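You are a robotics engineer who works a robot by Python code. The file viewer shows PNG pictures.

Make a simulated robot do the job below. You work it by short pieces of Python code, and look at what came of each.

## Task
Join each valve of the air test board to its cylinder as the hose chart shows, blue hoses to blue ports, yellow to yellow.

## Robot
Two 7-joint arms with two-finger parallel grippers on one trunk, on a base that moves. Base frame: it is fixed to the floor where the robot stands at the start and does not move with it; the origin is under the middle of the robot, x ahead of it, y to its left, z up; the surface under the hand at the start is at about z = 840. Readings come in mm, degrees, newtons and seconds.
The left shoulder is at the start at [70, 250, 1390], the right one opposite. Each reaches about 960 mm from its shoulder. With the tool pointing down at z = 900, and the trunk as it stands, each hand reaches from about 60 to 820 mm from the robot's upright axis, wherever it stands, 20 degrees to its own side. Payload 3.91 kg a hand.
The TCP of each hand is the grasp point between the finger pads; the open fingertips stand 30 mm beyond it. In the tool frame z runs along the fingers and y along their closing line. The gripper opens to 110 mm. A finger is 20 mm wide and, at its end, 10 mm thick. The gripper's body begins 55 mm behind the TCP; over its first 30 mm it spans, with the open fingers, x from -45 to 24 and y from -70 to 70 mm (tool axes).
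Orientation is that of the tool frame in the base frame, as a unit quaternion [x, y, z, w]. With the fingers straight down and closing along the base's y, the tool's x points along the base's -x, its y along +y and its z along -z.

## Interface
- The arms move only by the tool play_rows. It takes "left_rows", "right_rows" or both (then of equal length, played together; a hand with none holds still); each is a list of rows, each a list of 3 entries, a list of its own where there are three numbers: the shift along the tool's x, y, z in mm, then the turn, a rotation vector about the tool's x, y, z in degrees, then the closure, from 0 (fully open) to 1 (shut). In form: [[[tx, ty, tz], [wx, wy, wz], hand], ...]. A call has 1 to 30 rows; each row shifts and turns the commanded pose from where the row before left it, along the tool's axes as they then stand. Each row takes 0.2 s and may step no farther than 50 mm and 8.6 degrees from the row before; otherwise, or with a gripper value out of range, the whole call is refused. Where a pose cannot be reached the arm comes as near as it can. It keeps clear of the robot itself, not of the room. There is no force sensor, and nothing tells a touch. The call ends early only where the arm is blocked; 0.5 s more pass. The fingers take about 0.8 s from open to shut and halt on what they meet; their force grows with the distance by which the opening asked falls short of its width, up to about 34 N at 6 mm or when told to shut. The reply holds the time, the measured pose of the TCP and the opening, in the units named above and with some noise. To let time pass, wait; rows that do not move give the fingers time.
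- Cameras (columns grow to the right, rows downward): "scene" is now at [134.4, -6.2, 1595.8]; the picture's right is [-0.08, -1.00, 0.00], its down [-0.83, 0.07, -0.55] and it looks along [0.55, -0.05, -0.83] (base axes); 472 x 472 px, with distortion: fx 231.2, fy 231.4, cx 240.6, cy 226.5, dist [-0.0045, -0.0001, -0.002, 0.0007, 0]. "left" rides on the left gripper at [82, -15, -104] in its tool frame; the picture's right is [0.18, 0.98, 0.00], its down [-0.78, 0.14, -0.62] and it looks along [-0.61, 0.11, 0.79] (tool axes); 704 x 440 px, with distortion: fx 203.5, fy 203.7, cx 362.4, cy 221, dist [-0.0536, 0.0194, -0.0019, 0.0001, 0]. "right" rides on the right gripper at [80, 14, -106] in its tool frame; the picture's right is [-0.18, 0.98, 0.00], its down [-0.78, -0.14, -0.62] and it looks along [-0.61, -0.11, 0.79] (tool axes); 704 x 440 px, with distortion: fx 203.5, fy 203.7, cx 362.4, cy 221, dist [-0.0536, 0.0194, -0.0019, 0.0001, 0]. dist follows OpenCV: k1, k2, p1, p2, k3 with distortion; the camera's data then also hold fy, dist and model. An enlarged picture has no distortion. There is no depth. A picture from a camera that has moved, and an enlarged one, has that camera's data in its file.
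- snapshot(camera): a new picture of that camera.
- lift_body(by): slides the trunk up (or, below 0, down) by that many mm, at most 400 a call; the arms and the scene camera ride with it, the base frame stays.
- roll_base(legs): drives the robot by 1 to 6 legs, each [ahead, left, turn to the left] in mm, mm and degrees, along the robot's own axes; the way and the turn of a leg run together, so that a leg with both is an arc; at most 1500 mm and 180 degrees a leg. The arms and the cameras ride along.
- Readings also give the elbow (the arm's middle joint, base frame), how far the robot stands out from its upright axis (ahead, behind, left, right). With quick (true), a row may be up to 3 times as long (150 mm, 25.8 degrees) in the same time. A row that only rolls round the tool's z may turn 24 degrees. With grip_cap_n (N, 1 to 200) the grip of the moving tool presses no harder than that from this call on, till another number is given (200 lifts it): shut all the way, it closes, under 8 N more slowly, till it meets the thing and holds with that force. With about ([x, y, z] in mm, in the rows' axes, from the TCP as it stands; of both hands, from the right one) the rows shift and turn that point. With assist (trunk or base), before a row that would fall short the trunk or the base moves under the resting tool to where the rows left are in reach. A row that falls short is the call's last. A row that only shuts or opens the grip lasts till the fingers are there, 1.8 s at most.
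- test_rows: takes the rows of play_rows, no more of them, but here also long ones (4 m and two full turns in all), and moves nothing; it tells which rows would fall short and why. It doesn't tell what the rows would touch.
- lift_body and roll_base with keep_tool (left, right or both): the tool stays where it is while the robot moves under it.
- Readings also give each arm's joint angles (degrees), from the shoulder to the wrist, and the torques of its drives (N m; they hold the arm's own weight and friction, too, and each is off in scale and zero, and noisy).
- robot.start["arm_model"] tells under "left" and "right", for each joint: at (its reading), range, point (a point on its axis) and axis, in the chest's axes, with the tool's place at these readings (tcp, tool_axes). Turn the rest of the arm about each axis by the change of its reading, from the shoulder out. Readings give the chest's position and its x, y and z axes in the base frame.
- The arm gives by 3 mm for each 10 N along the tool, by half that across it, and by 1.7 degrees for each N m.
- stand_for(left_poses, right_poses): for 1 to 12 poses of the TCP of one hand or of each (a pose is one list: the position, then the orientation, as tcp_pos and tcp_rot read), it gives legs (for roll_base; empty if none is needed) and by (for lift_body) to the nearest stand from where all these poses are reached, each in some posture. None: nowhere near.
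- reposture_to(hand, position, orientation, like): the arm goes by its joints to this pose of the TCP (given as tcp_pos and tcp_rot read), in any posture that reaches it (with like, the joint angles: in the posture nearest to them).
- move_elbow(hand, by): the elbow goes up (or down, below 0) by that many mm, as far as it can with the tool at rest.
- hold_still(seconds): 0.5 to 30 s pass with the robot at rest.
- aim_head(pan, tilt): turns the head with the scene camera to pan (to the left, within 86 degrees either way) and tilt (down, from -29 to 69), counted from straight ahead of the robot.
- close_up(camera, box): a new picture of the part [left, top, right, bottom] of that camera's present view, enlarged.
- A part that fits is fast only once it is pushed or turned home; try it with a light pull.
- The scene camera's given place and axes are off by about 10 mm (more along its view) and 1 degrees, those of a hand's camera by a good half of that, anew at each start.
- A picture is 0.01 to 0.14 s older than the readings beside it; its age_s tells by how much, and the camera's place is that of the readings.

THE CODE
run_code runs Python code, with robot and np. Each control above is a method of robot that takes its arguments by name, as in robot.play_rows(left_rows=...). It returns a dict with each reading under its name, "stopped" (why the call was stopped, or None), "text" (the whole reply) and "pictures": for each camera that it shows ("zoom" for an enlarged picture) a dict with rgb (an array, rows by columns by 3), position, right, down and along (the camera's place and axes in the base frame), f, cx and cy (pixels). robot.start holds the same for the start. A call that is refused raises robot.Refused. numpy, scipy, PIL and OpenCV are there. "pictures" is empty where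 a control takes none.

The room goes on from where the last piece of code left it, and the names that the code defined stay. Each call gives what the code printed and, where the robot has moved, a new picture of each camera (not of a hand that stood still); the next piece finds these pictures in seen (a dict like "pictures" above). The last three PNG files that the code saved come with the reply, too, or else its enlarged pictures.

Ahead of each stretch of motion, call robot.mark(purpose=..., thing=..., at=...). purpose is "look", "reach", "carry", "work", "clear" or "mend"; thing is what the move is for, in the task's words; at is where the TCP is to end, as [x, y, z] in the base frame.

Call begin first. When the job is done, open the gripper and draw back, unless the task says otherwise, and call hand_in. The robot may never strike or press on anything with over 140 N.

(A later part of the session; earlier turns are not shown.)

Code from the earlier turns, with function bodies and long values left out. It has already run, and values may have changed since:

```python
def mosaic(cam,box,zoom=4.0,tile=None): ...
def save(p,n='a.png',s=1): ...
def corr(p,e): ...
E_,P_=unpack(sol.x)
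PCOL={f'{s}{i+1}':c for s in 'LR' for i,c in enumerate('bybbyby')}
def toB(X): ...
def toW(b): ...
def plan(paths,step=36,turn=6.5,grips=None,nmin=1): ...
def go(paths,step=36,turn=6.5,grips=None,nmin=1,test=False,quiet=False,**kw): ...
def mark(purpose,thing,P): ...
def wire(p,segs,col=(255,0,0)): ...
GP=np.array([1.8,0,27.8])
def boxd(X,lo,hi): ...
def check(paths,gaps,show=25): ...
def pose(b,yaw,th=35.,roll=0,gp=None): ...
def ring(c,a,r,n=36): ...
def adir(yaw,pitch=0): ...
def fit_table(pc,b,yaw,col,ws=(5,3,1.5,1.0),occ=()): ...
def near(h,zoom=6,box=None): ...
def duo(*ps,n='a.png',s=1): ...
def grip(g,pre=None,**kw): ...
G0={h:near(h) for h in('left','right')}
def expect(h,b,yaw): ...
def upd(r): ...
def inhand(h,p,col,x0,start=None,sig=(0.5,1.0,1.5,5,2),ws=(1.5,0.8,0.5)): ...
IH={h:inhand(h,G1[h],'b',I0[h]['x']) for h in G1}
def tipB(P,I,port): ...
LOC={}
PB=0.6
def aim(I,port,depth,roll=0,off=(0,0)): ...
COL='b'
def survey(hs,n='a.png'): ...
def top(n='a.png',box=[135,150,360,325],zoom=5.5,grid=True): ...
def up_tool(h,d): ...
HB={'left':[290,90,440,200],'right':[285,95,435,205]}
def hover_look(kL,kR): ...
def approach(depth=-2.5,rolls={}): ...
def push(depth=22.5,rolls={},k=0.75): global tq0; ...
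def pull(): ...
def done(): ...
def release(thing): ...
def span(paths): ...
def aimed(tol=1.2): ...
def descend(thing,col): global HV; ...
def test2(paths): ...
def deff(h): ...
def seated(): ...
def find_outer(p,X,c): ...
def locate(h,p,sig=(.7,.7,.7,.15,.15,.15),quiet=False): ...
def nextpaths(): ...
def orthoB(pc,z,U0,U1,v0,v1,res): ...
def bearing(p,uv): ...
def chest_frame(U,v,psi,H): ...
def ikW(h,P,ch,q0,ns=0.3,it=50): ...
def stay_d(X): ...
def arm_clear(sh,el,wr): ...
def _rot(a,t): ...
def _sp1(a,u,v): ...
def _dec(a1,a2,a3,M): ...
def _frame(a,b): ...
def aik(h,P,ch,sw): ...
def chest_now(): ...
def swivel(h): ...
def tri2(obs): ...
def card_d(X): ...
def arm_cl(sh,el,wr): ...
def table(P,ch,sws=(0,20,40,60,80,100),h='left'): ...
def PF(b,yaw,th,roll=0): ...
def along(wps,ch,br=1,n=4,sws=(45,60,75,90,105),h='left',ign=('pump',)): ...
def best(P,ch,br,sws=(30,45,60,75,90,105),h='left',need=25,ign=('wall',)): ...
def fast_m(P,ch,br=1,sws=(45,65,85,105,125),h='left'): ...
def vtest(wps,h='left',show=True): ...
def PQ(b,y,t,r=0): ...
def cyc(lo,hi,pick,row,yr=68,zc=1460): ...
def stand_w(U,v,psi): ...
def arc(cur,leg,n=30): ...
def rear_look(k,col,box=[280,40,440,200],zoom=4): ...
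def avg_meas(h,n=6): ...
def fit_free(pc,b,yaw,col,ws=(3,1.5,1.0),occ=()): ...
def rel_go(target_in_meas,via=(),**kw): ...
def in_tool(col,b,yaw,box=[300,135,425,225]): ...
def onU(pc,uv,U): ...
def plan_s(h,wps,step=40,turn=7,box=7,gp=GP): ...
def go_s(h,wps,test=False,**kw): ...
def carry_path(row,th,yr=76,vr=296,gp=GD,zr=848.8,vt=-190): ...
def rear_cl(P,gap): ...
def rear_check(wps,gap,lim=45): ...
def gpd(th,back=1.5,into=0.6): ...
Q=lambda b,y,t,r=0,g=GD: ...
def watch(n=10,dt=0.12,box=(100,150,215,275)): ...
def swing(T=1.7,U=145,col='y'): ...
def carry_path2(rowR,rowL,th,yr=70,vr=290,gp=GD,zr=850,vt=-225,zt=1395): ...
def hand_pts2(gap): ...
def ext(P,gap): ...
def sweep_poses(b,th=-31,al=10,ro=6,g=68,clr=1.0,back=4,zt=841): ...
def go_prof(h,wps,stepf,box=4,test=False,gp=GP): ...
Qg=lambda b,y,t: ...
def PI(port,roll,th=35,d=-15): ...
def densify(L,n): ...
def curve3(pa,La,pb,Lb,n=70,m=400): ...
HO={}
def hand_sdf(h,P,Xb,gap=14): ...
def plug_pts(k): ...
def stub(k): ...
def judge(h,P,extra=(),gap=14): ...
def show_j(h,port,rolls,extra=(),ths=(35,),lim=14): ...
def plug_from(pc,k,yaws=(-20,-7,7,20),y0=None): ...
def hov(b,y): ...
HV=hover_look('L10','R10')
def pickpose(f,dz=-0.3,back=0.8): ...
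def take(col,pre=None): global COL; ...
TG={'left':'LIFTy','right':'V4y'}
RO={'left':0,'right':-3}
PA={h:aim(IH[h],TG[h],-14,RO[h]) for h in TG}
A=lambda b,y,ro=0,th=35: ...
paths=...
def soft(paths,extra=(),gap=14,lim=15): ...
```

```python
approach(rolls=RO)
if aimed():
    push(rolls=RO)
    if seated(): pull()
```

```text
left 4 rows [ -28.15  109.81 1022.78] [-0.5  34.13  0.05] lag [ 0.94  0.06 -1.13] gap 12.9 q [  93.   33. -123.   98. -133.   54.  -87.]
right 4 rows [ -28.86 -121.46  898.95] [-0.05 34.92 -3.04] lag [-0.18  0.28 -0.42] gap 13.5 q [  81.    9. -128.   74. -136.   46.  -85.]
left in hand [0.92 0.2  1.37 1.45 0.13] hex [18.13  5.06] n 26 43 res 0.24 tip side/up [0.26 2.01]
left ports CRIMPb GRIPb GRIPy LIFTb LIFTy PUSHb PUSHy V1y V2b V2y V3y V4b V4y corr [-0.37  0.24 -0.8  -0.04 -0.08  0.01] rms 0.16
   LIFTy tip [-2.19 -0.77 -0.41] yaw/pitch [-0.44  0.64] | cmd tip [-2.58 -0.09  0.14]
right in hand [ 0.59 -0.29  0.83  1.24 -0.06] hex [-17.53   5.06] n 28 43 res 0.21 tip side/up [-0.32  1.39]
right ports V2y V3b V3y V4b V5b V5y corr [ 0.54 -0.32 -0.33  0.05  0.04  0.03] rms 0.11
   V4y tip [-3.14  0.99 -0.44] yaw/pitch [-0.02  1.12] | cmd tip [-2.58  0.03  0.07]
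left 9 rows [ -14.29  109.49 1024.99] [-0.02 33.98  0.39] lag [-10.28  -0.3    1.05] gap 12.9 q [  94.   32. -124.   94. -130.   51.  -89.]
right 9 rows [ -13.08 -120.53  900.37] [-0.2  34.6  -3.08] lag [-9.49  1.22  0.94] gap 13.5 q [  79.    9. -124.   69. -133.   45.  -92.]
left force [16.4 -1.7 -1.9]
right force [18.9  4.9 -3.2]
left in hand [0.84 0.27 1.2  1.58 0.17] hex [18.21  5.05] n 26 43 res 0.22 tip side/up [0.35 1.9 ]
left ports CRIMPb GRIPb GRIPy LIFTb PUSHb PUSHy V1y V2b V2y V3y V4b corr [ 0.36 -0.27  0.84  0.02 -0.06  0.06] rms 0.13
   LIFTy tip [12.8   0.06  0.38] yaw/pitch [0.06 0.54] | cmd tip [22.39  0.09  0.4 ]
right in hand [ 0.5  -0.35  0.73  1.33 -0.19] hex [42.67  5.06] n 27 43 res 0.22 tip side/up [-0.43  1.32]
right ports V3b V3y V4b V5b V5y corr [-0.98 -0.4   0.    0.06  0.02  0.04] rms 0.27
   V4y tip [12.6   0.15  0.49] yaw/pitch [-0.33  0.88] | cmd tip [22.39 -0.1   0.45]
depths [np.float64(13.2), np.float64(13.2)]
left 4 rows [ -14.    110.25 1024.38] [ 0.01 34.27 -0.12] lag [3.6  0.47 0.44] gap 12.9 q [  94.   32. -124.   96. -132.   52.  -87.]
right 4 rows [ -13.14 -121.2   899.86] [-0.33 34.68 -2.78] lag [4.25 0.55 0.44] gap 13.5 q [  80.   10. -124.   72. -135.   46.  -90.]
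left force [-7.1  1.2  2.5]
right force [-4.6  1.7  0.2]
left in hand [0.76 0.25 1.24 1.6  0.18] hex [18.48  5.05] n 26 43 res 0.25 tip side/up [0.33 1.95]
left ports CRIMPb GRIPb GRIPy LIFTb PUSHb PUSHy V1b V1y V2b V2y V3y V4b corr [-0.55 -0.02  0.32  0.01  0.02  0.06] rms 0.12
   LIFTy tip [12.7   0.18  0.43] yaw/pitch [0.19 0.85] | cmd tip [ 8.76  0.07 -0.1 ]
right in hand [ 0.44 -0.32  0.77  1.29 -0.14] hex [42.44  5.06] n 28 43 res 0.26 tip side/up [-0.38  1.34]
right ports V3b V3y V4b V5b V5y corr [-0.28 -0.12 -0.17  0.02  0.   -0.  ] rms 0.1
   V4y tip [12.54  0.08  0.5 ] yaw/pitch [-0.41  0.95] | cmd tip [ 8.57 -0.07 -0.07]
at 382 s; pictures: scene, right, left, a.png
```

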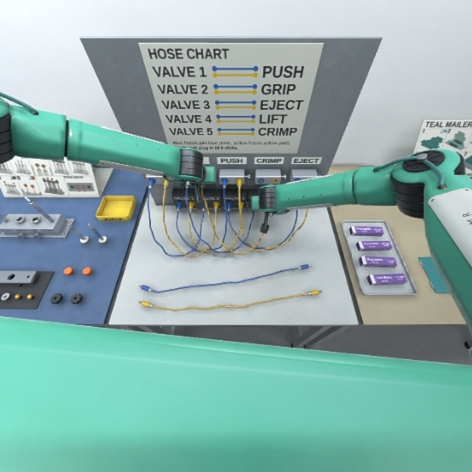

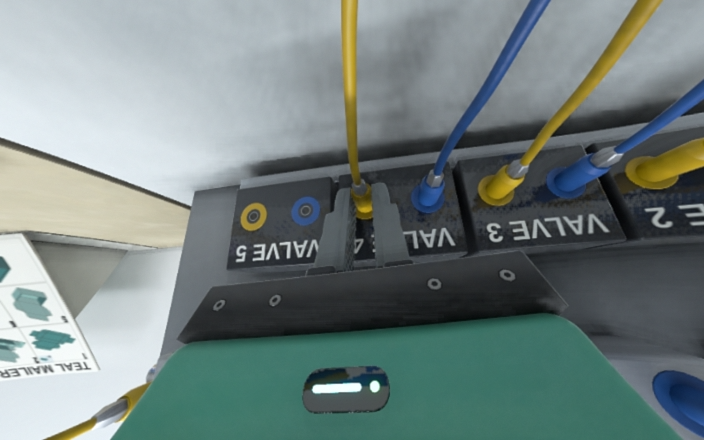

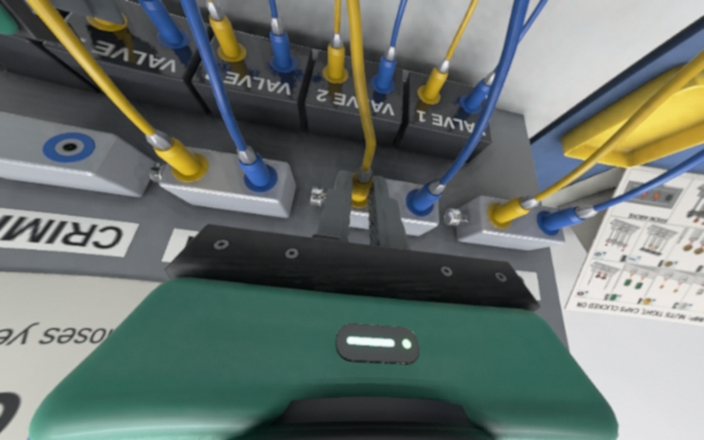

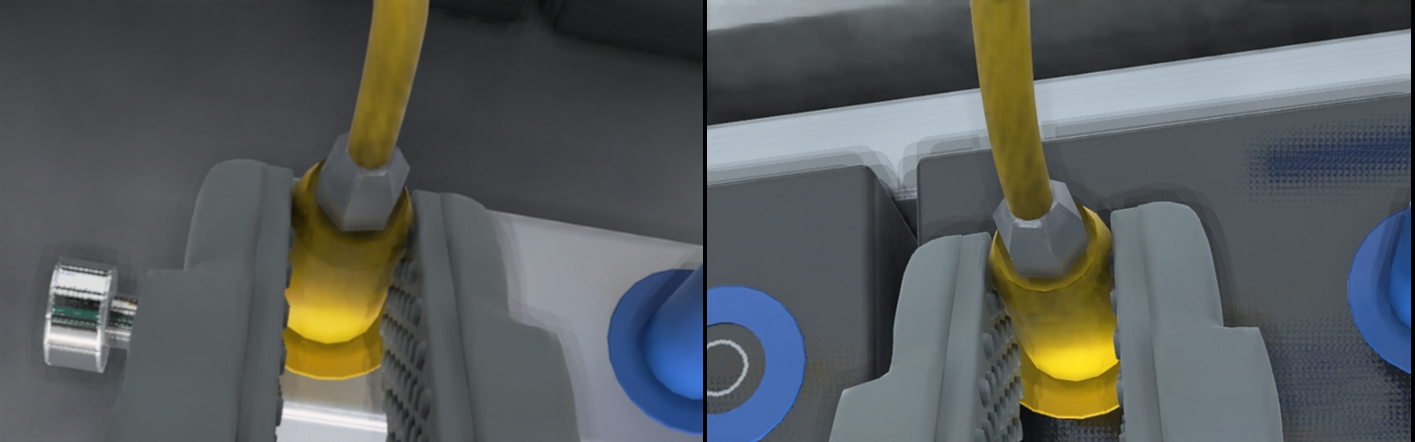

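```python
done()
HO['Ly']=densify(np.array([[-40,110,1025],[-80,105,1012],[-130,90,975],[-180,65,930],[-222,20,890],[-235,-25,872],[-205,-85,880],[-150,-112,888],[-90,-121,896],[-40,-122,900]]),70)
SC=top('b.png',box=[110,230,385,335],zoom=5);bL,yL=plug_from(SC,'L8',y0=72);bR,yR=plug_from(SC,'R8',y0=-78)
release('plugs in LIFT yellow and VALVE 4 yellow')
paths={'left':[up_tool('left',42),A([-150,150,1085],15),A([-280,250,1010],52),hov(bL,yL)],'right':[up_tool('right',42),A([-110,-128,1000],-8),A([-225,-200,1000],-52),hov(bR,yR)]}
soft(paths,gap=27);test2(paths)
```

```text
L8 [-325.8  295.9  848.2] 70.2 75 0.11 moved [-0.1  0.   0. ]
R8 [-248.2 -248.   848.2] -76.5 77 0.07 moved [-0.2  0.   0. ]
left [ -18.25  109.88 1023.66] [ 0.19 33.62 -0.19] gap 27.5 None
right [ -16.16 -121.35  899.56] [-0.22 34.17 -2.91] gap 27.3 None
near {('left', 'LIFTy'): (6, 0.0), ('left', 'hLy'): (14, 0.0), ('left', 'cyl'): (7, 0.0), ('right', 'V4y'): (6, 0.02)}
every row is in reach
at 383 s; pictures: scene, right, left, b.png
```

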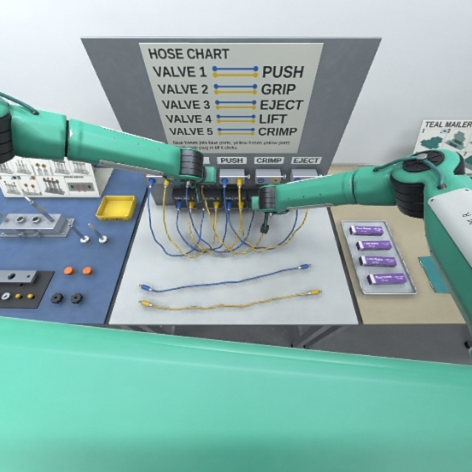

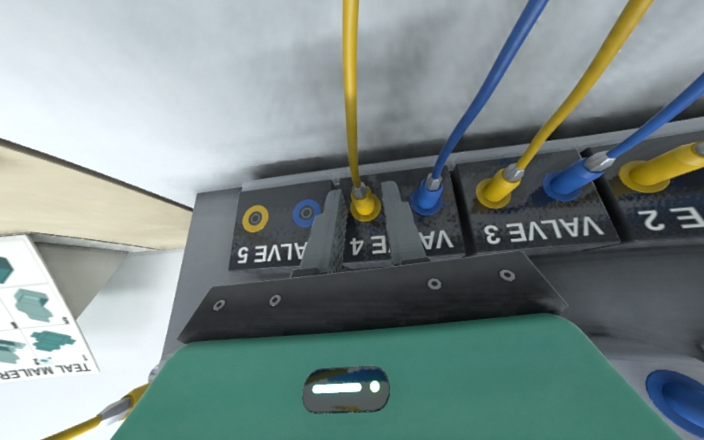

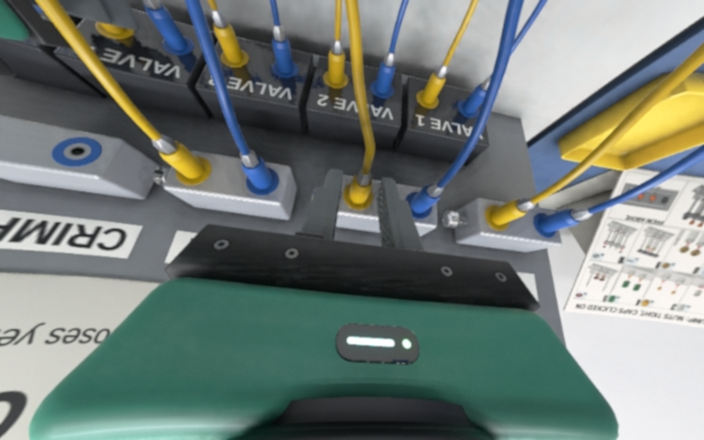

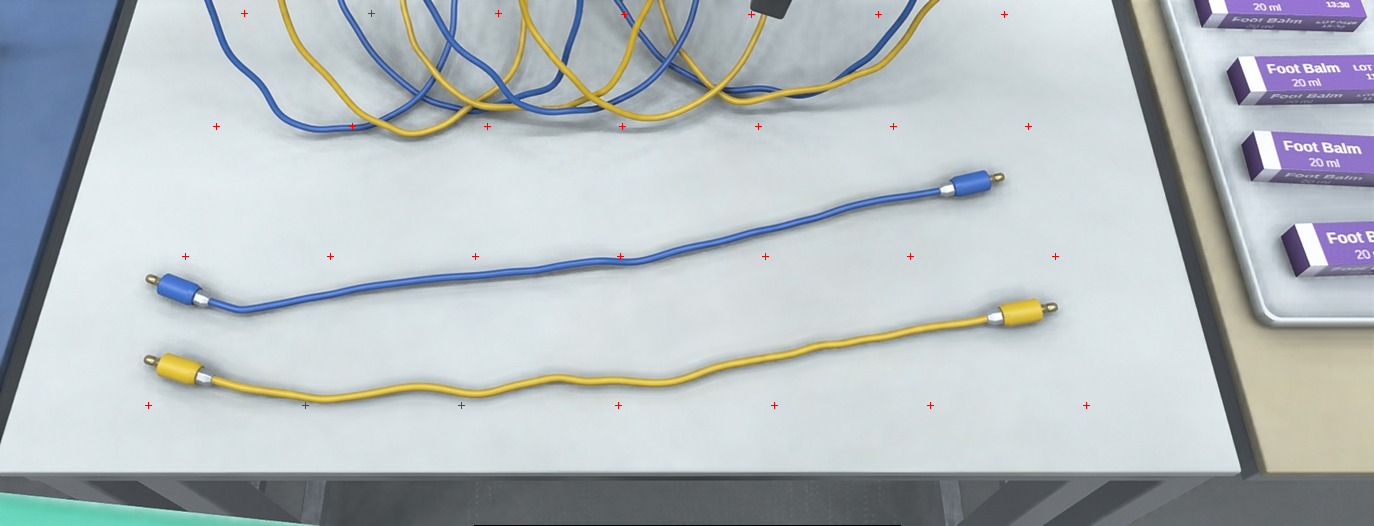

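```python
mark('reach','blue hose for VALVE 5 and CRIMP',pose(bL,yL));r=go(paths,step=32,turn=7)
HV=hover_look('L8','R8');save(mosaic('scene',[140,140,350,320],4),'b.png')
```

```text
left 17 rows [-327.9   292.47  883.93] [70.02 35.38 -0.07] lag [-0.04  2.2  -0.29] gap 27.5 q [  71.   45. -128.  119. -141.   91.  -10.]
right 17 rows [-249.02 -241.41  884.55] [-76.25  35.24   0.09] lag [0.58 0.75 0.33] gap 27.3 q [  70.   22. -116.   97. -129.   93.  -20.]
L8 [-326.3  296.   848.2] 70.6 59 0.06 vs scene [-0.5  0.   0. ]
R8 [-247.4 -248.3  848.2] -76.2 71 0.12 vs scene [ 0.8 -0.4  0. ]
at 388 s; pictures: scene, right, left, a.png, b.png
```

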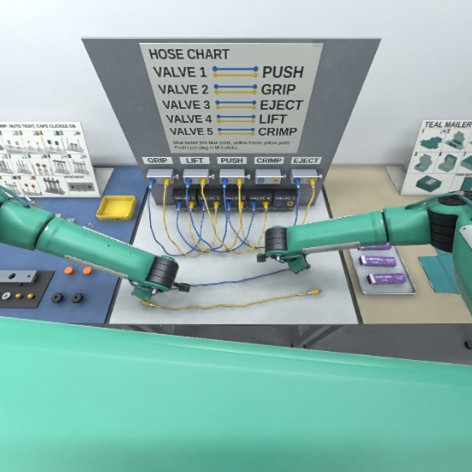

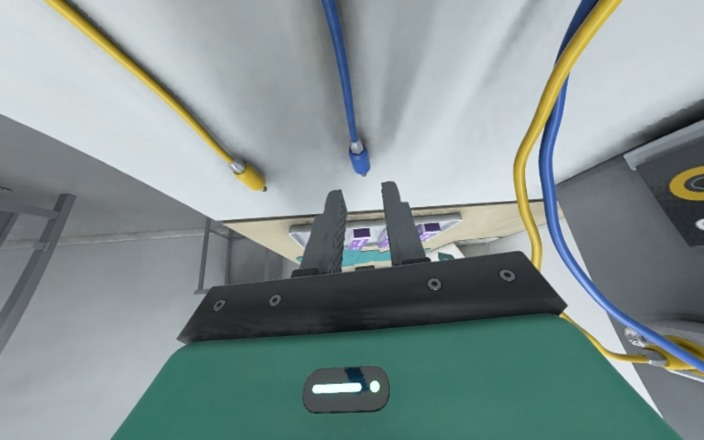

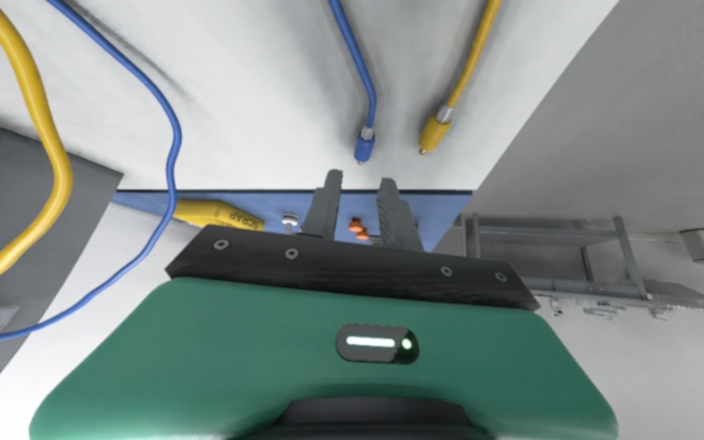

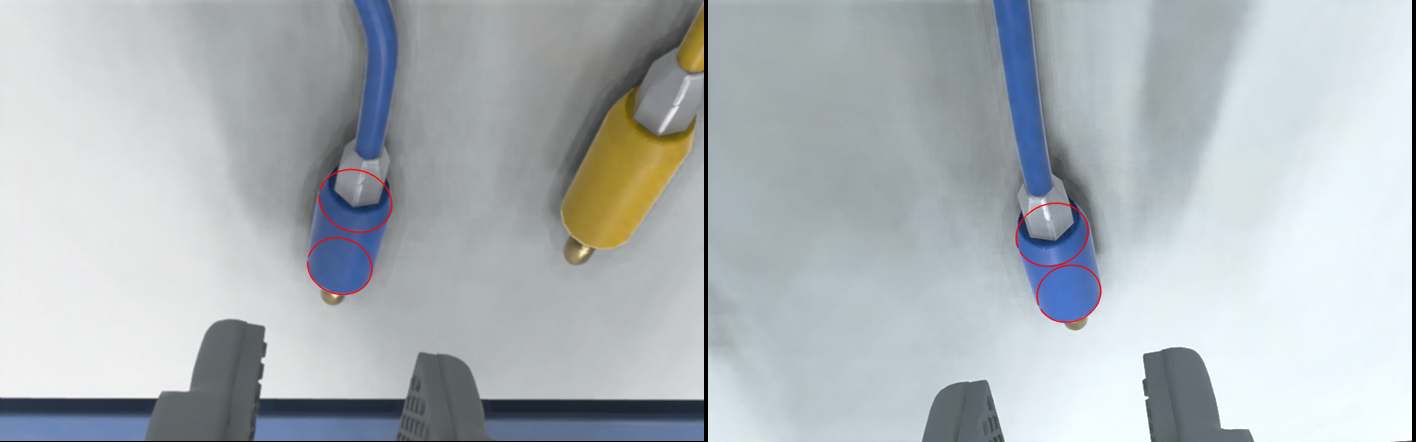

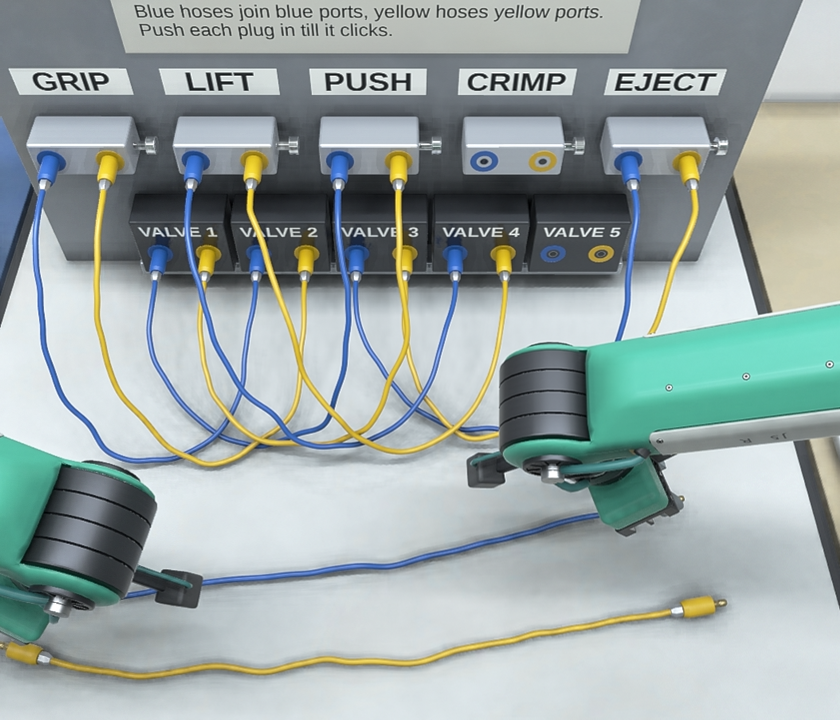

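```python
descend('blue hose for VALVE 5 and CRIMP','b')
```

```text
left hand [-327.7  291.8  884.2] plug [-326.   295.9  848.2]
right hand [-249.5 -241.6  884.3] plug [-248.  -248.   848.2]
left 5 rows [-326.5   295.35  848.6 ] [70.6  34.78 -0.24] lag [-0.21  0.44  0.68] gap 27.5 q [  68.   44. -128.  114. -142.   88.   -9.]
right 5 rows [-248.47 -247.12  847.6 ] [-76.34  34.73   0.06] lag [-0.24 -0.06 -0.32] gap 27.3 q [  67.   21. -118.   92. -131.   90.  -20.]
left plug now [-326.6  296.2  848.2] 70.8 44 expect in hand (hover fit) [ 0.65  0.   -0.38  0.    0.  ] (this fit) [ 0.76  0.   -0.38  0.    0.  ]
right plug now [-248.3 -248.2  848.2] -76.8 45 expect in hand (hover fit) [1.   0.   0.63 0.   0.  ] (this fit) [1.12 0.   0.63 0.   0.  ]
at 389 s; pictures: scene, right, left, a.png
```

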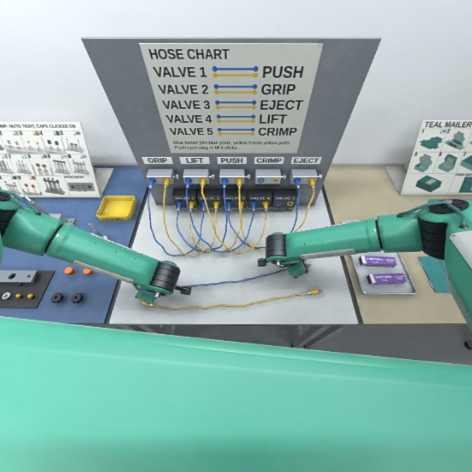

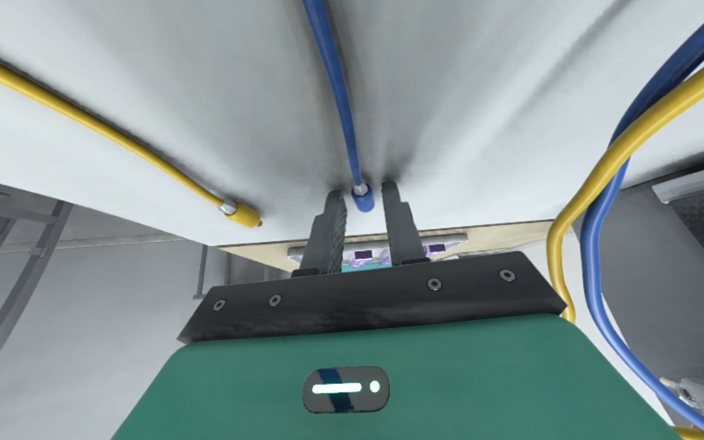

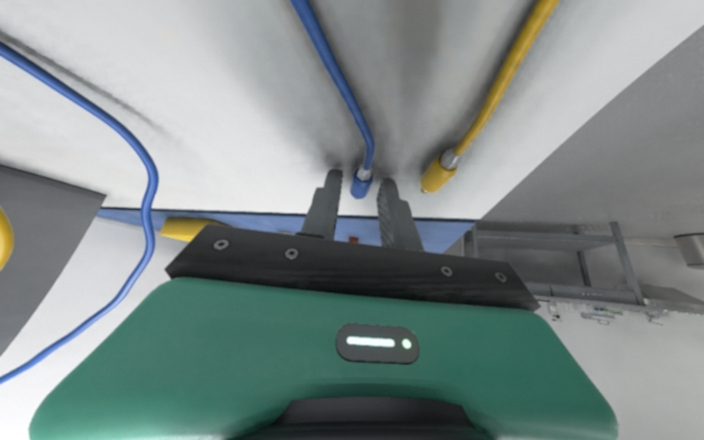

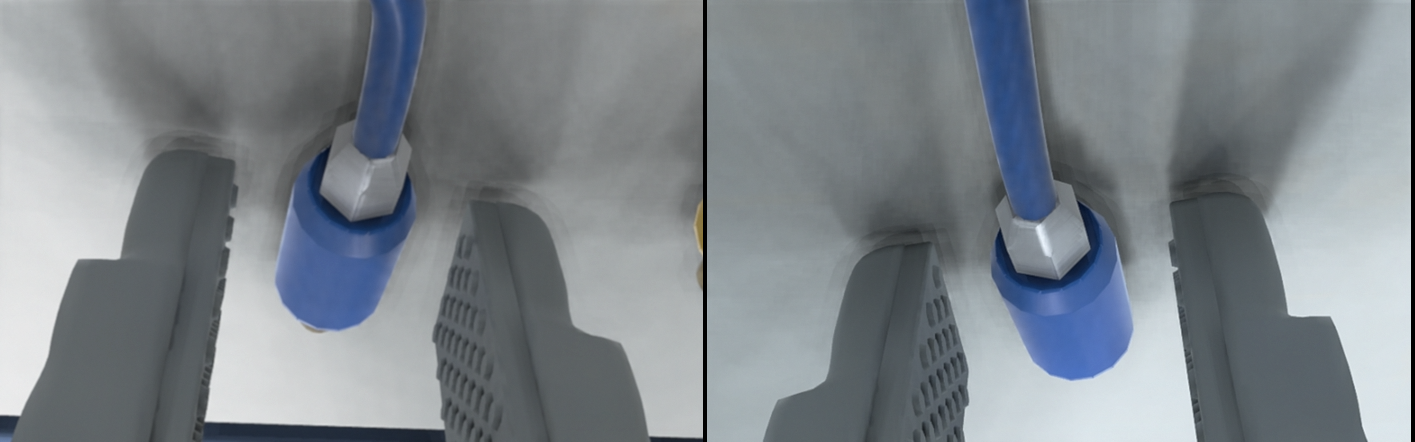

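```python
take('b',pre={'left':[0,0,-1.0]})
TG={'right':'V5b'};RO={'right':-22,'left':0}
PA={'right':aim(IH['right'],'V5b',-14,RO['right'])};print(toB(PA['right'][0]+PA['right'][1]@GP).round(1))
paths={'left':[A([-324,290,905],68),A([-290,215,1005],48),A([-215,95,1060],20)],
       'right':[A([-248,-243,905],-74),A([-245,-205,985],-52,-6),A([-185,-158,1010],-20,-16),A([-100,-150,965],-4,-22),PA['right']]}
check(paths,{'left':14,'right':14});span(paths);test2(paths);soft(paths)
def fore(h,P,sws=(60,75,90)):
    out=[]
    for sw in sws:
        o,s,e,w=aik(h,P,chest_now(),sw);t=np.linspace(0,1,30)[:,None];X=e+(w-e)*t
        d={k:np.min(np.linalg.norm(X[:,None]-densify(v,100)[None],axis=2))-50 for k,v in HO.items() if k[0]=='E'}
        d['cyl']=boxd(X,[-40,-330,1003],[40,312,1041]).min()-50;d['board']=boxd(X,[39,-340,841],[52,340,1420]).min()-55
        out.append((sw,e.round().tolist(),{k:round(v) for k,v in d.items()}))
    print(out)
print(swivel('right'));fore('right',PI('V5b',-22,35,-11));fore('right',PI('V5y',-38,35,-11))
```

```text
left [-327.05  294.87  847.92] [70.58 34.66 -0.21] gap 13.7 None
right [-248.41 -246.76  847.64] [-76.34  34.74   0.  ] gap 13.5 None
left in hand [0.9  0.28 0.55 0.85 0.32] hex [6.86 5.2 ] n 28 43 res 0.29 tip side/up [0.42 0.93]
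right in hand [ 0.74 -0.39  0.4   1.11 -0.01] hex [-9.95  5.21] n 27 43 res 0.27 tip side/up [-0.4  0.9]
[ -40.2 -171.9  899.7]
clear {('left', 'table'): (-0.6, 0.0), ('right', 'table'): (0.4, 0.0), ('right', 'V4y'): (12.6, 1.0)} hands 76
plug distance [548. 547. 545. 540. 529. 515. 497. 477. 456. 434. 413. 393. 374. 359. 348. 341. 338. 339. 346. 353. 357.]
every row is in reach
near {('left', 'table'): (-1, 0.0), ('right', 'hEb'): (10, 1.0), ('right', 'table'): (0, 0.0)}
79.13318646852152
[(60, [-304.0, -332.0, 1306.0], {'Eb': 82, 'Ey': 117, 'cyl': 48, 'board': 118}), (75, [-320.0, -357.0, 1264.0], {'Eb': 80, 'Ey': 115, 'cyl': 48, 'board': 118}), (90, [-342.0, -371.0, 1220.0], {'Eb': 79, 'Ey': 111, 'cyl': 48, 'board': 118})]
[(60, [-308.0, -327.0, 1287.0], {'Eb': 67, 'Ey': 96, 'cyl': 44, 'board': 118}), (75, [-325.0, -351.0, 1248.0], {'Eb': 65, 'Ey': 94, 'cyl': 44, 'board': 118}), (90, [-347.0, -364.0, 1207.0], {'Eb': 63, 'Ey': 90, 'cyl': 44, 'board': 118})]
at 390 s; pictures: scene, right, left, a.png
```

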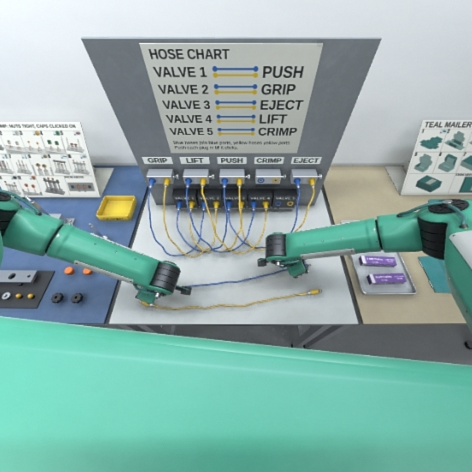

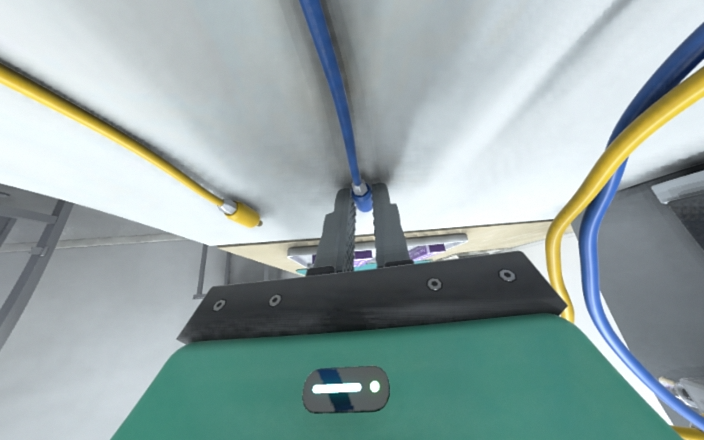

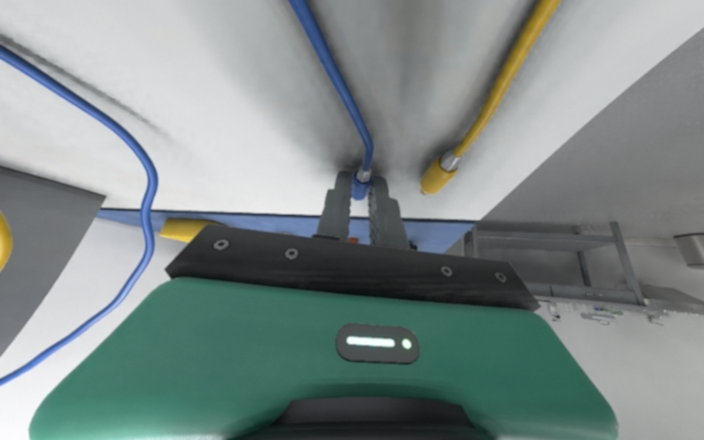

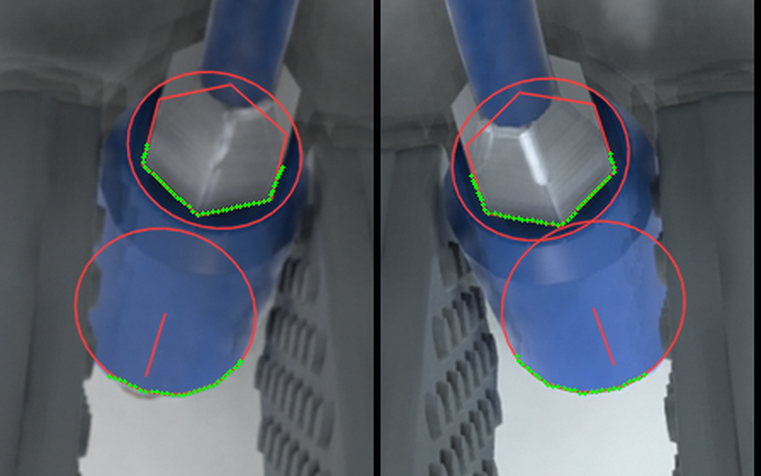

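```python
paths['left']=[A([-324,290,905],68),A([-290,222,1005],48),A([-215,110,1060],20)]
mark('carry','blue hose to VALVE 5',PA['right']);r=go(paths,step=27,turn=6)
survey(TG);save(mosaic('scene',[140,140,350,320],4),'b.png')
```

```text
left 21 rows [-214.27  109.22 1060.39] [19.87 34.8  -0.1 ] lag [ 0.73 -0.78  0.39] gap 13.7 q [  94.   32. -122.  127. -135.   86.  -49.]
right 21 rows [ -40.84 -172.36  898.83] [ -0.29  34.66 -21.73] lag [-0.6  -0.51 -0.84] gap 13.5 q [  80.    8. -128.   75. -137.   62.  -94.]
right in hand [ 0.53 -0.38  0.54  1.33 -0.25] hex [49.94  5.14] n 28 43 res 0.25 tip side/up [-0.5   1.13]
right ports V3b V3y V4b V4y V5b V5y corr [-0.05 -0.04  0.73 -0.01  0.01 -0.02] rms 0.47
   V5b tip [-14.12  -0.81  -0.71] yaw/pitch [-0.14  1.01] | cmd tip [-14.2   -0.     0.25]
at 395 s; pictures: scene, right, left, a.png, b.png
```

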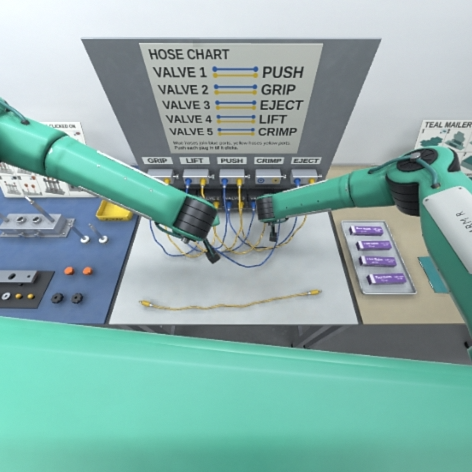

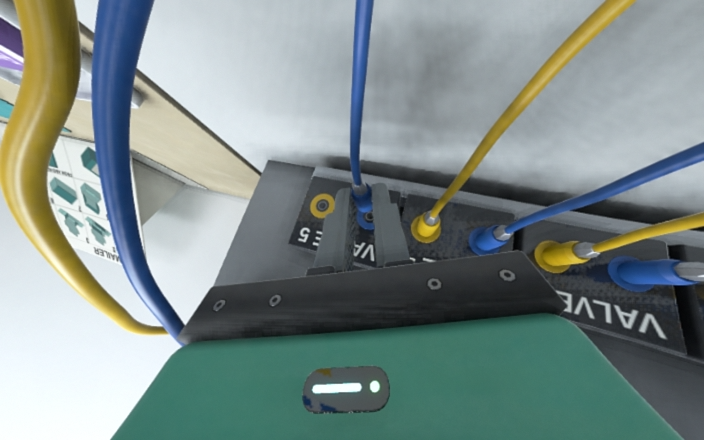

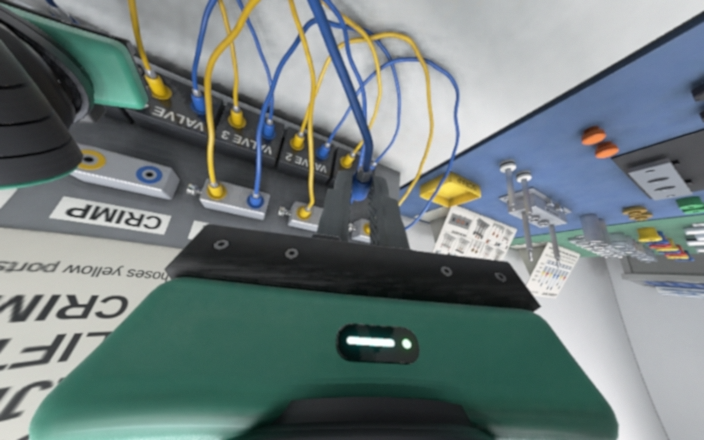

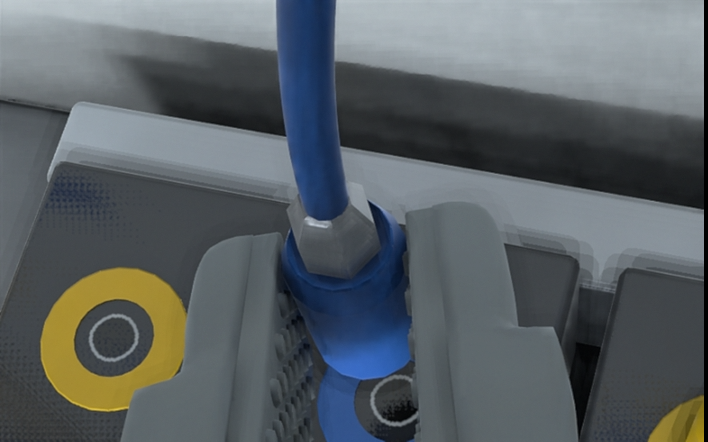

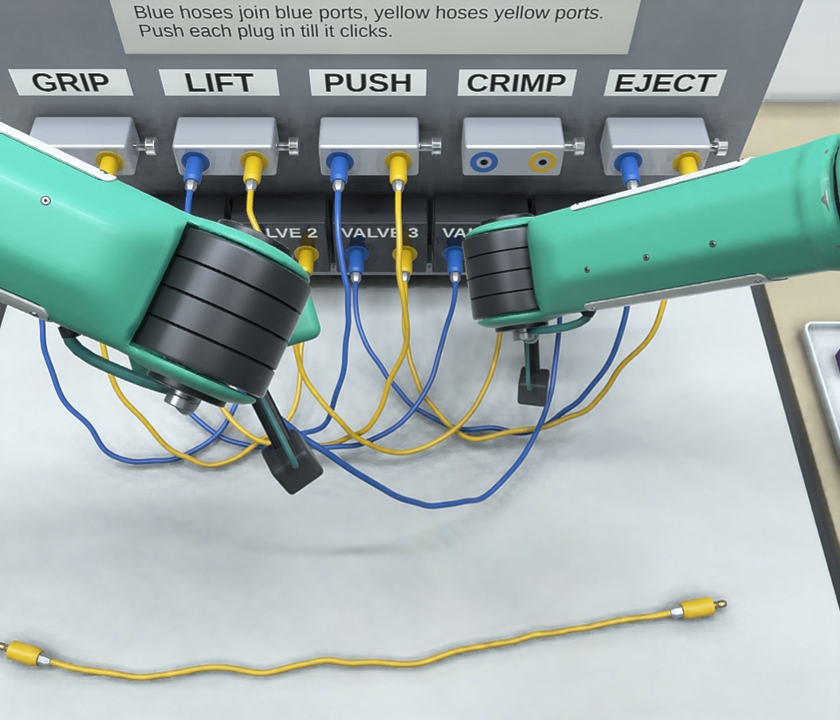

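```python
def deff(h):
    d=tipB(LOC[h],IH[h],TG[h])[0];ro=np.radians(RO.get(h,0));u=-d[1]*np.sin(ro)+d[2]*np.cos(ro);return d[0]+np.clip((u-0.2)/0.45,-1.5,1.5)
approach(rolls=RO)
if aimed():
    push(rolls=RO)
    if seated(): pull()
```

```text
right 4 rows [ -28.17 -170.68  900.15] [  0.41  34.04 -21.78] lag [0.37 1.23 0.6 ] gap 13.5 q [  80.    8. -128.   72. -135.   60.  -97.]
right in hand [ 0.32 -0.34  0.64  1.35 -0.18] hex [49.99  5.14] n 27 43 res 0.3 tip side/up [-0.42  1.25]
right ports V3y V4b V4y V5y corr [-0.81 -0.93  0.13  0.08 -0.06 -0.  ] rms 0.16
   V5b tip [-2.73  0.16 -0.24] yaw/pitch [0.31 0.36] | cmd tip [-2.72  0.12  0.08]
right 9 rows [ -12.94 -170.73  899.58] [  0.51  33.63 -22.3 ] lag [-9.61  1.27  0.02] gap 13.5 q [  79.    6. -128.   67. -133.   58. -101.]
right force [24.2  0.8 -4.6]
right in hand [ 0.1  -0.35  0.63  1.37 -0.22] hex [50.15  5.12] n 27 43 res 0.24 tip side/up [-0.45  1.24]
right ports V3y V4b V4y V5y corr [-0.98  0.13 -0.04 -0.01 -0.04  0.05] rms 0.15
   V5b tip [12.54  0.3   0.38] yaw/pitch [0.26 0.11] | cmd tip [22.26  0.12  0.48]
depths [np.float64(13.1)]
right 4 rows [ -12.09 -171.19  900.45] [  0.39  34.07 -21.82] lag [4.95 0.81 0.88] gap 13.5 q [  80.    7. -128.   69. -134.   59.  -99.]
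right force [-4.6 -0.9 -0.7]
right in hand [-0.12 -0.33  0.74  1.66 -0.27] hex [-9.71  5.11] n 27 43 res 0.26 tip side/up [-0.45  1.48]
right ports V3y V4b V4y V5y corr [-0.49 -0.81 -0.56  0.07 -0.    0.  ] rms 0.15
   V5b tip [12.38  0.35  0.51] yaw/pitch [0.39 0.72] | cmd tip [8.35 0.01 0.21]
at 399 s; pictures: scene, right, a.png
```

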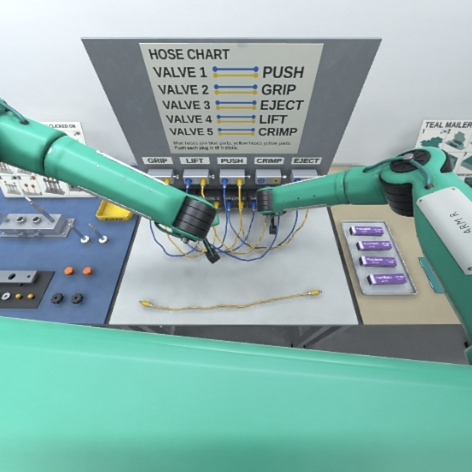

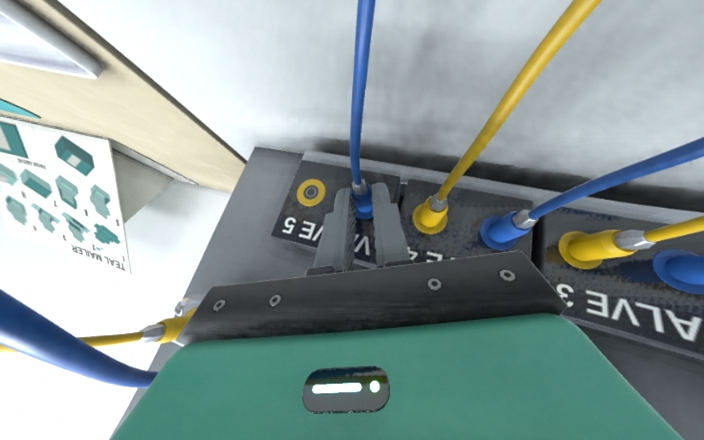

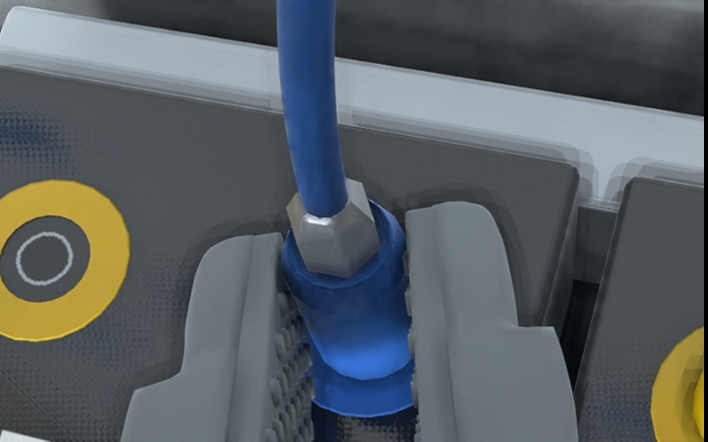

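```python
done()
HO['Vb5']=densify(np.array([[-40,-172,900],[-90,-170,896],[-150,-165,892],[-200,-145,885],[-245,-100,868],[-265,-50,872],[-270,10,930],[-262,70,1020],[-240,100,1055]]),70)
SC=top('b.png',box=[110,230,385,335],zoom=5);bR,yR=plug_from(SC,'R9',y0=-80)
release('plug in VALVE 5 blue')
paths={'right':[up_tool('right',42),A([-110,-152,985],-6,-19),A([-260,-215,1005],-48,-6),hov(bR,yR)]}
soft(paths,gap=27);check(paths,{'right':27});test2(paths)
mark('reach','yellow hose for VALVE 5 and CRIMP',pose(bR,yR));r=go(paths,step=32,turn=7)
def hover1(h,k,b,y):
    m=mosaic(h,HB[h],4);pc=corr(m,E_[h]);f=fit_table(pc,b,y,PCOL[k],ws=(3,1.5,1.0))
    print(k,f[0].round(1),round(f[1],1),f[2],round(f[3],2),'vs scene',(f[0]-b).round(1));a=adir(f[1]);c=toW(f[0]);duo(wire(pc,[ring(c+a*s,a,7.2) for s in(12.5,-9.4)]));return {h:f}
HV=hover1('right','R9',bR,yR)
```

```text
R9 [-341.4 -266.5  848.2] -80.6 69 0.04 moved [-0.1  0.   0. ]
right [ -16.06 -172.16  900.1 ] [  0.65  33.61 -21.8 ] gap 27.5 None
near {('right', 'V4y'): (11, 0.02), ('right', 'V5b'): (6, 0.02), ('right', 'hEb'): (14, 0.0)}
clear {('right', 'valves'): (5.4, 0.0), ('right', 'cyl'): (23.5, 0.0), ('right', 'EJECTb'): (24.7, 0.0), ('right', 'V4y'): (6.2, 0.04), ('right', 'V5b'): (2.5, 0.04)} hands 45
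every row is in reach
right 18 rows [-343.11 -260.05  885.19] [-80.77  35.09   0.05] lag [-0.7   0.5   0.97] gap 27.5 q [  67.   27. -118.  110. -131.   98.   -7.]
R9 [-340.9 -265.9  848.2] -80.8 48 0.06 vs scene [0.6 0.6 0. ]
at 404 s; pictures: scene, right, b.png, a.png
```

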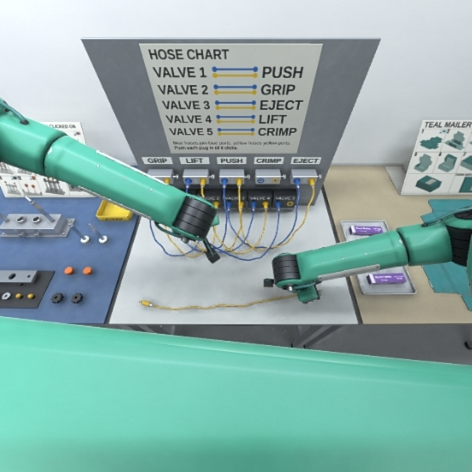

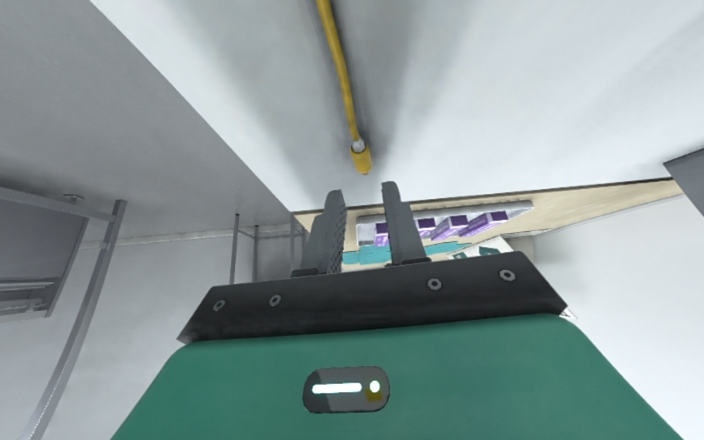

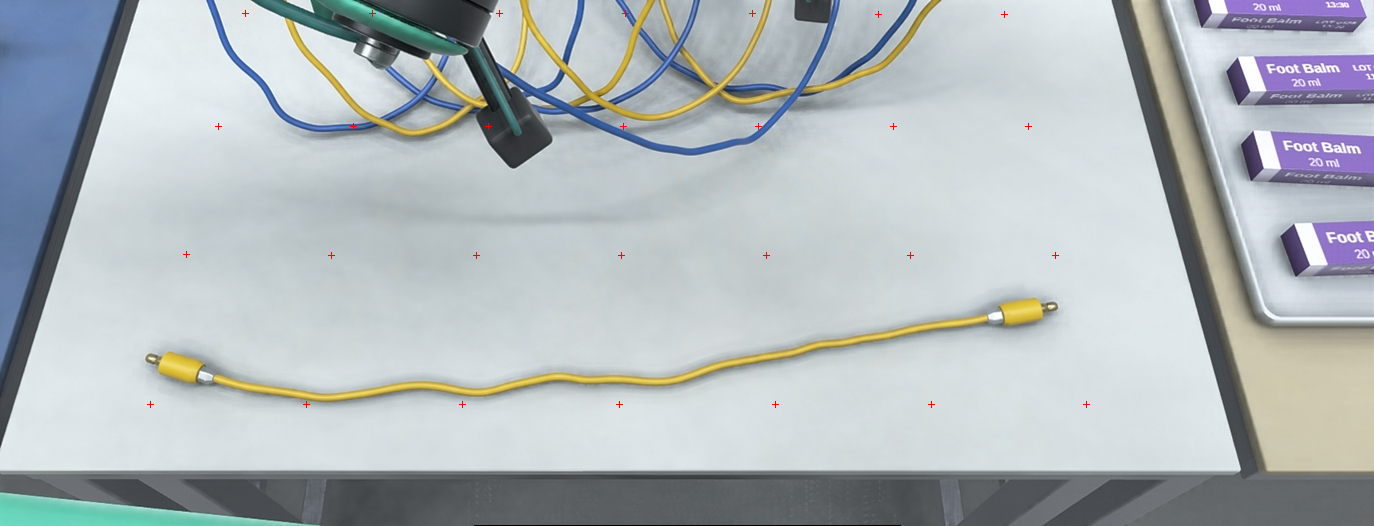

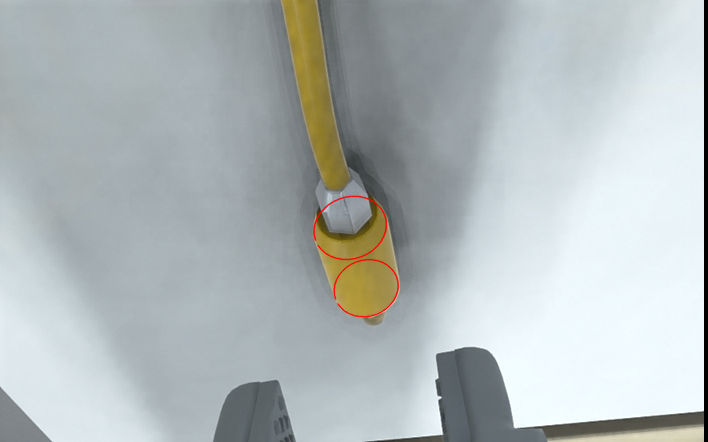

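```python
descend('yellow hose for VALVE 5 and CRIMP','y')
for ro in(-34,-36,-38,-40,-42):
    for gp_ in(14,21):
        a=judge('right',PI('V5y',ro,34.3,-12),gap=gp_);print(ro,gp_,{k:round(v,1) for k,v in a.items() if v<16})
```

```text
right hand [-343.3 -260.4  885.1] plug [-341.1 -266.3  848.2]
right 5 rows [-341.13 -264.87  847.74] [-80.66  34.98  -0.07] lag [ 0.13  0.48 -0.18] gap 27.5 q [  64.   26. -120.  105. -133.   95.   -8.]
Traceback (most recent call last):
  File "code52", line 11, in pre_look
    m=near(h);pc=corr(m,E_[h]);f=fit_table(pc,HV[h][0],HV[h][1],col,ws=(2,1.0));ims.append(m)
                                 ~~~~~~~~~^^^^^^^^^^^^^^^^^^^^^^^^^^^^^^^^^^^^^
  File "code34", line 8, in fit_table
    so=least_squares(lambda x:hdist(hull2(proj(pc,body_pts(toW([x[0],x[1],zt]),adir(x[2])))),E)/sc,x,loss='cauchy',f_scale=0.25 if w<3 else 1);x=so.x
  File "code34", line 8, in <lambda>
    so=least_squares(lambda x:hdist(hull2(proj(pc,body_pts(toW([x[0],x[1],zt]),adir(x[2])))),E)/sc,x,loss='cauchy',f_scale=0.25 if w<3 else 1);x=so.x
                                    ~~~~~^^^^^^^^^^^^^^^^^^^^^^^^^^^^^^^^^^^^^^^^^^^^^^^^^^^
  File "code32", line 9, in hull2
    def hull2(uv): return uv[ConvexHull(uv).vertices]
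                             ~~~~~~~~~~^^^^
scipy.spatial._qhull.QhullError: QH6421 qhull internal error (qh_maxsimplex): qh.MAXwidth required for qh_maxsimplex.  Used to estimate determinate

While executing:  | qhull i Qt
Options selected for Qhull 2020.2.r 2020/08/31:
  run-id 1220908199  incidence  Qtriangulate  _pre-merge  _zero-centrum
  _max-width  0  Error-roundoff 8.6e-12  _one-merge 4.3e-11
  _near-inside 2.1e-10  Visible-distance 1.7e-11  U-max-coplanar 1.7e-11
  Width-outside 3.4e-11  _wide-facet 1e-10  _maxoutside 5.1e-11

A Qhull internal error has occurred.  Please send the input and output to
qhull_bug@qhull.org. If you can duplicate the error with logging ('T4z'), please
include the log file.
at 406 s; pictures: scene, right, 1895_zoom.png
```

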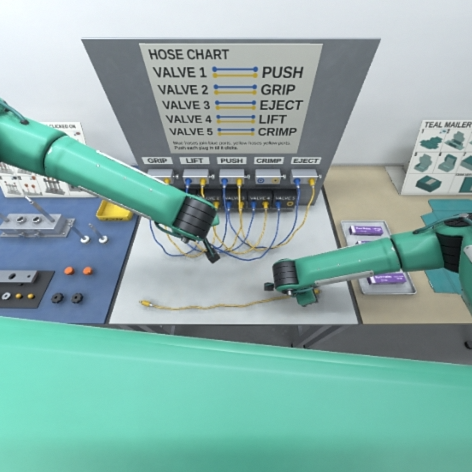

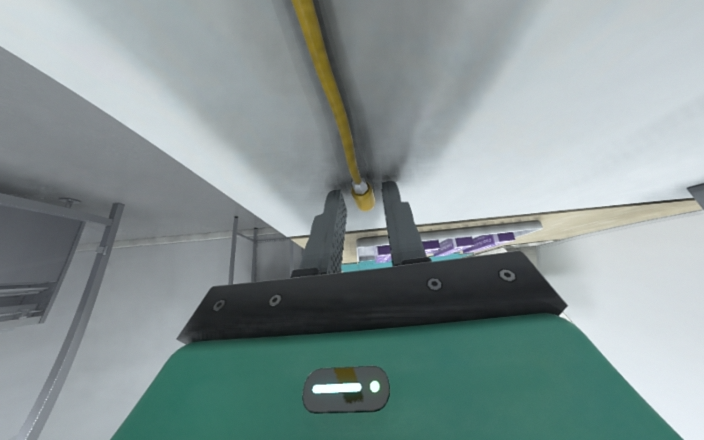

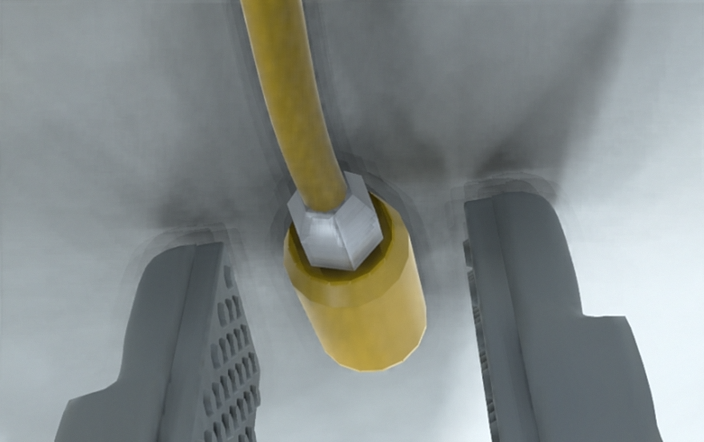

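```python
take('y',pre={'right':[0,0,-0.9]})
for ro in(-34,-36,-38,-40,-42):
    for gp_ in(14,21):
        a=judge('right',PI('V5y',ro,34.3,-12),gap=gp_);print(ro,gp_,{k:round(float(v),1) for k,v in a.items() if v<16})
```

```text
right [-341.76 -264.47  847.18] [-80.72  34.91  -0.1 ] gap 12.9 None
right in hand [ 0.92 -0.39  0.49  0.97 -0.23] hex [45.64  5.2 ] n 25 43 res 0.24 tip side/up [-0.49  0.92]
-34 14 {'EJECTb': 6.3, 'V5b': 10.1, 'hEb': -8.1, 'hEy': 8.0, 'hVb5': 12.6}
-34 21 {'EJECTb': 6.3, 'V5b': 6.9, 'hEb': -8.1, 'hEy': 8.0, 'hVb5': 9.3}
-36 14 {'EJECTb': 9.9, 'V5b': 8.9, 'hEb': -5.0, 'hEy': 8.5, 'hVb5': 11.3}
-36 21 {'EJECTb': 9.9, 'V5b': 5.5, 'hEb': -5.0, 'hEy': 8.5, 'hVb5': 7.9}
-38 14 {'EJECTb': 13.3, 'V5b': 7.6, 'hEb': -3.1, 'hEy': 9.0, 'hVb5': 10.1}
-38 21 {'EJECTb': 13.3, 'V5b': 4.2, 'hEb': -3.1, 'hEy': 9.0, 'hVb5': 6.6}
-40 14 {'V5b': 6.4, 'hEb': -1.6, 'hEy': 9.5, 'hLy': 15.2, 'hVb5': 8.9}
-40 21 {'V5b': 2.9, 'hEb': -1.6, 'hEy': 9.5, 'hLy': 15.2, 'hVb5': 5.4}
-42 14 {'V4y': 15.1, 'V5b': 5.2, 'hEb': -1.8, 'hEy': 9.9, 'hLy': 12.7, 'hVb5': 7.7}
-42 21 {'V4y': 15.1, 'V5b': 1.7, 'hEb': -1.8, 'hEy': 9.9, 'hLy': 12.7, 'hVb5': 4.2}
at 407 s; pictures: scene, right, a.png
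```

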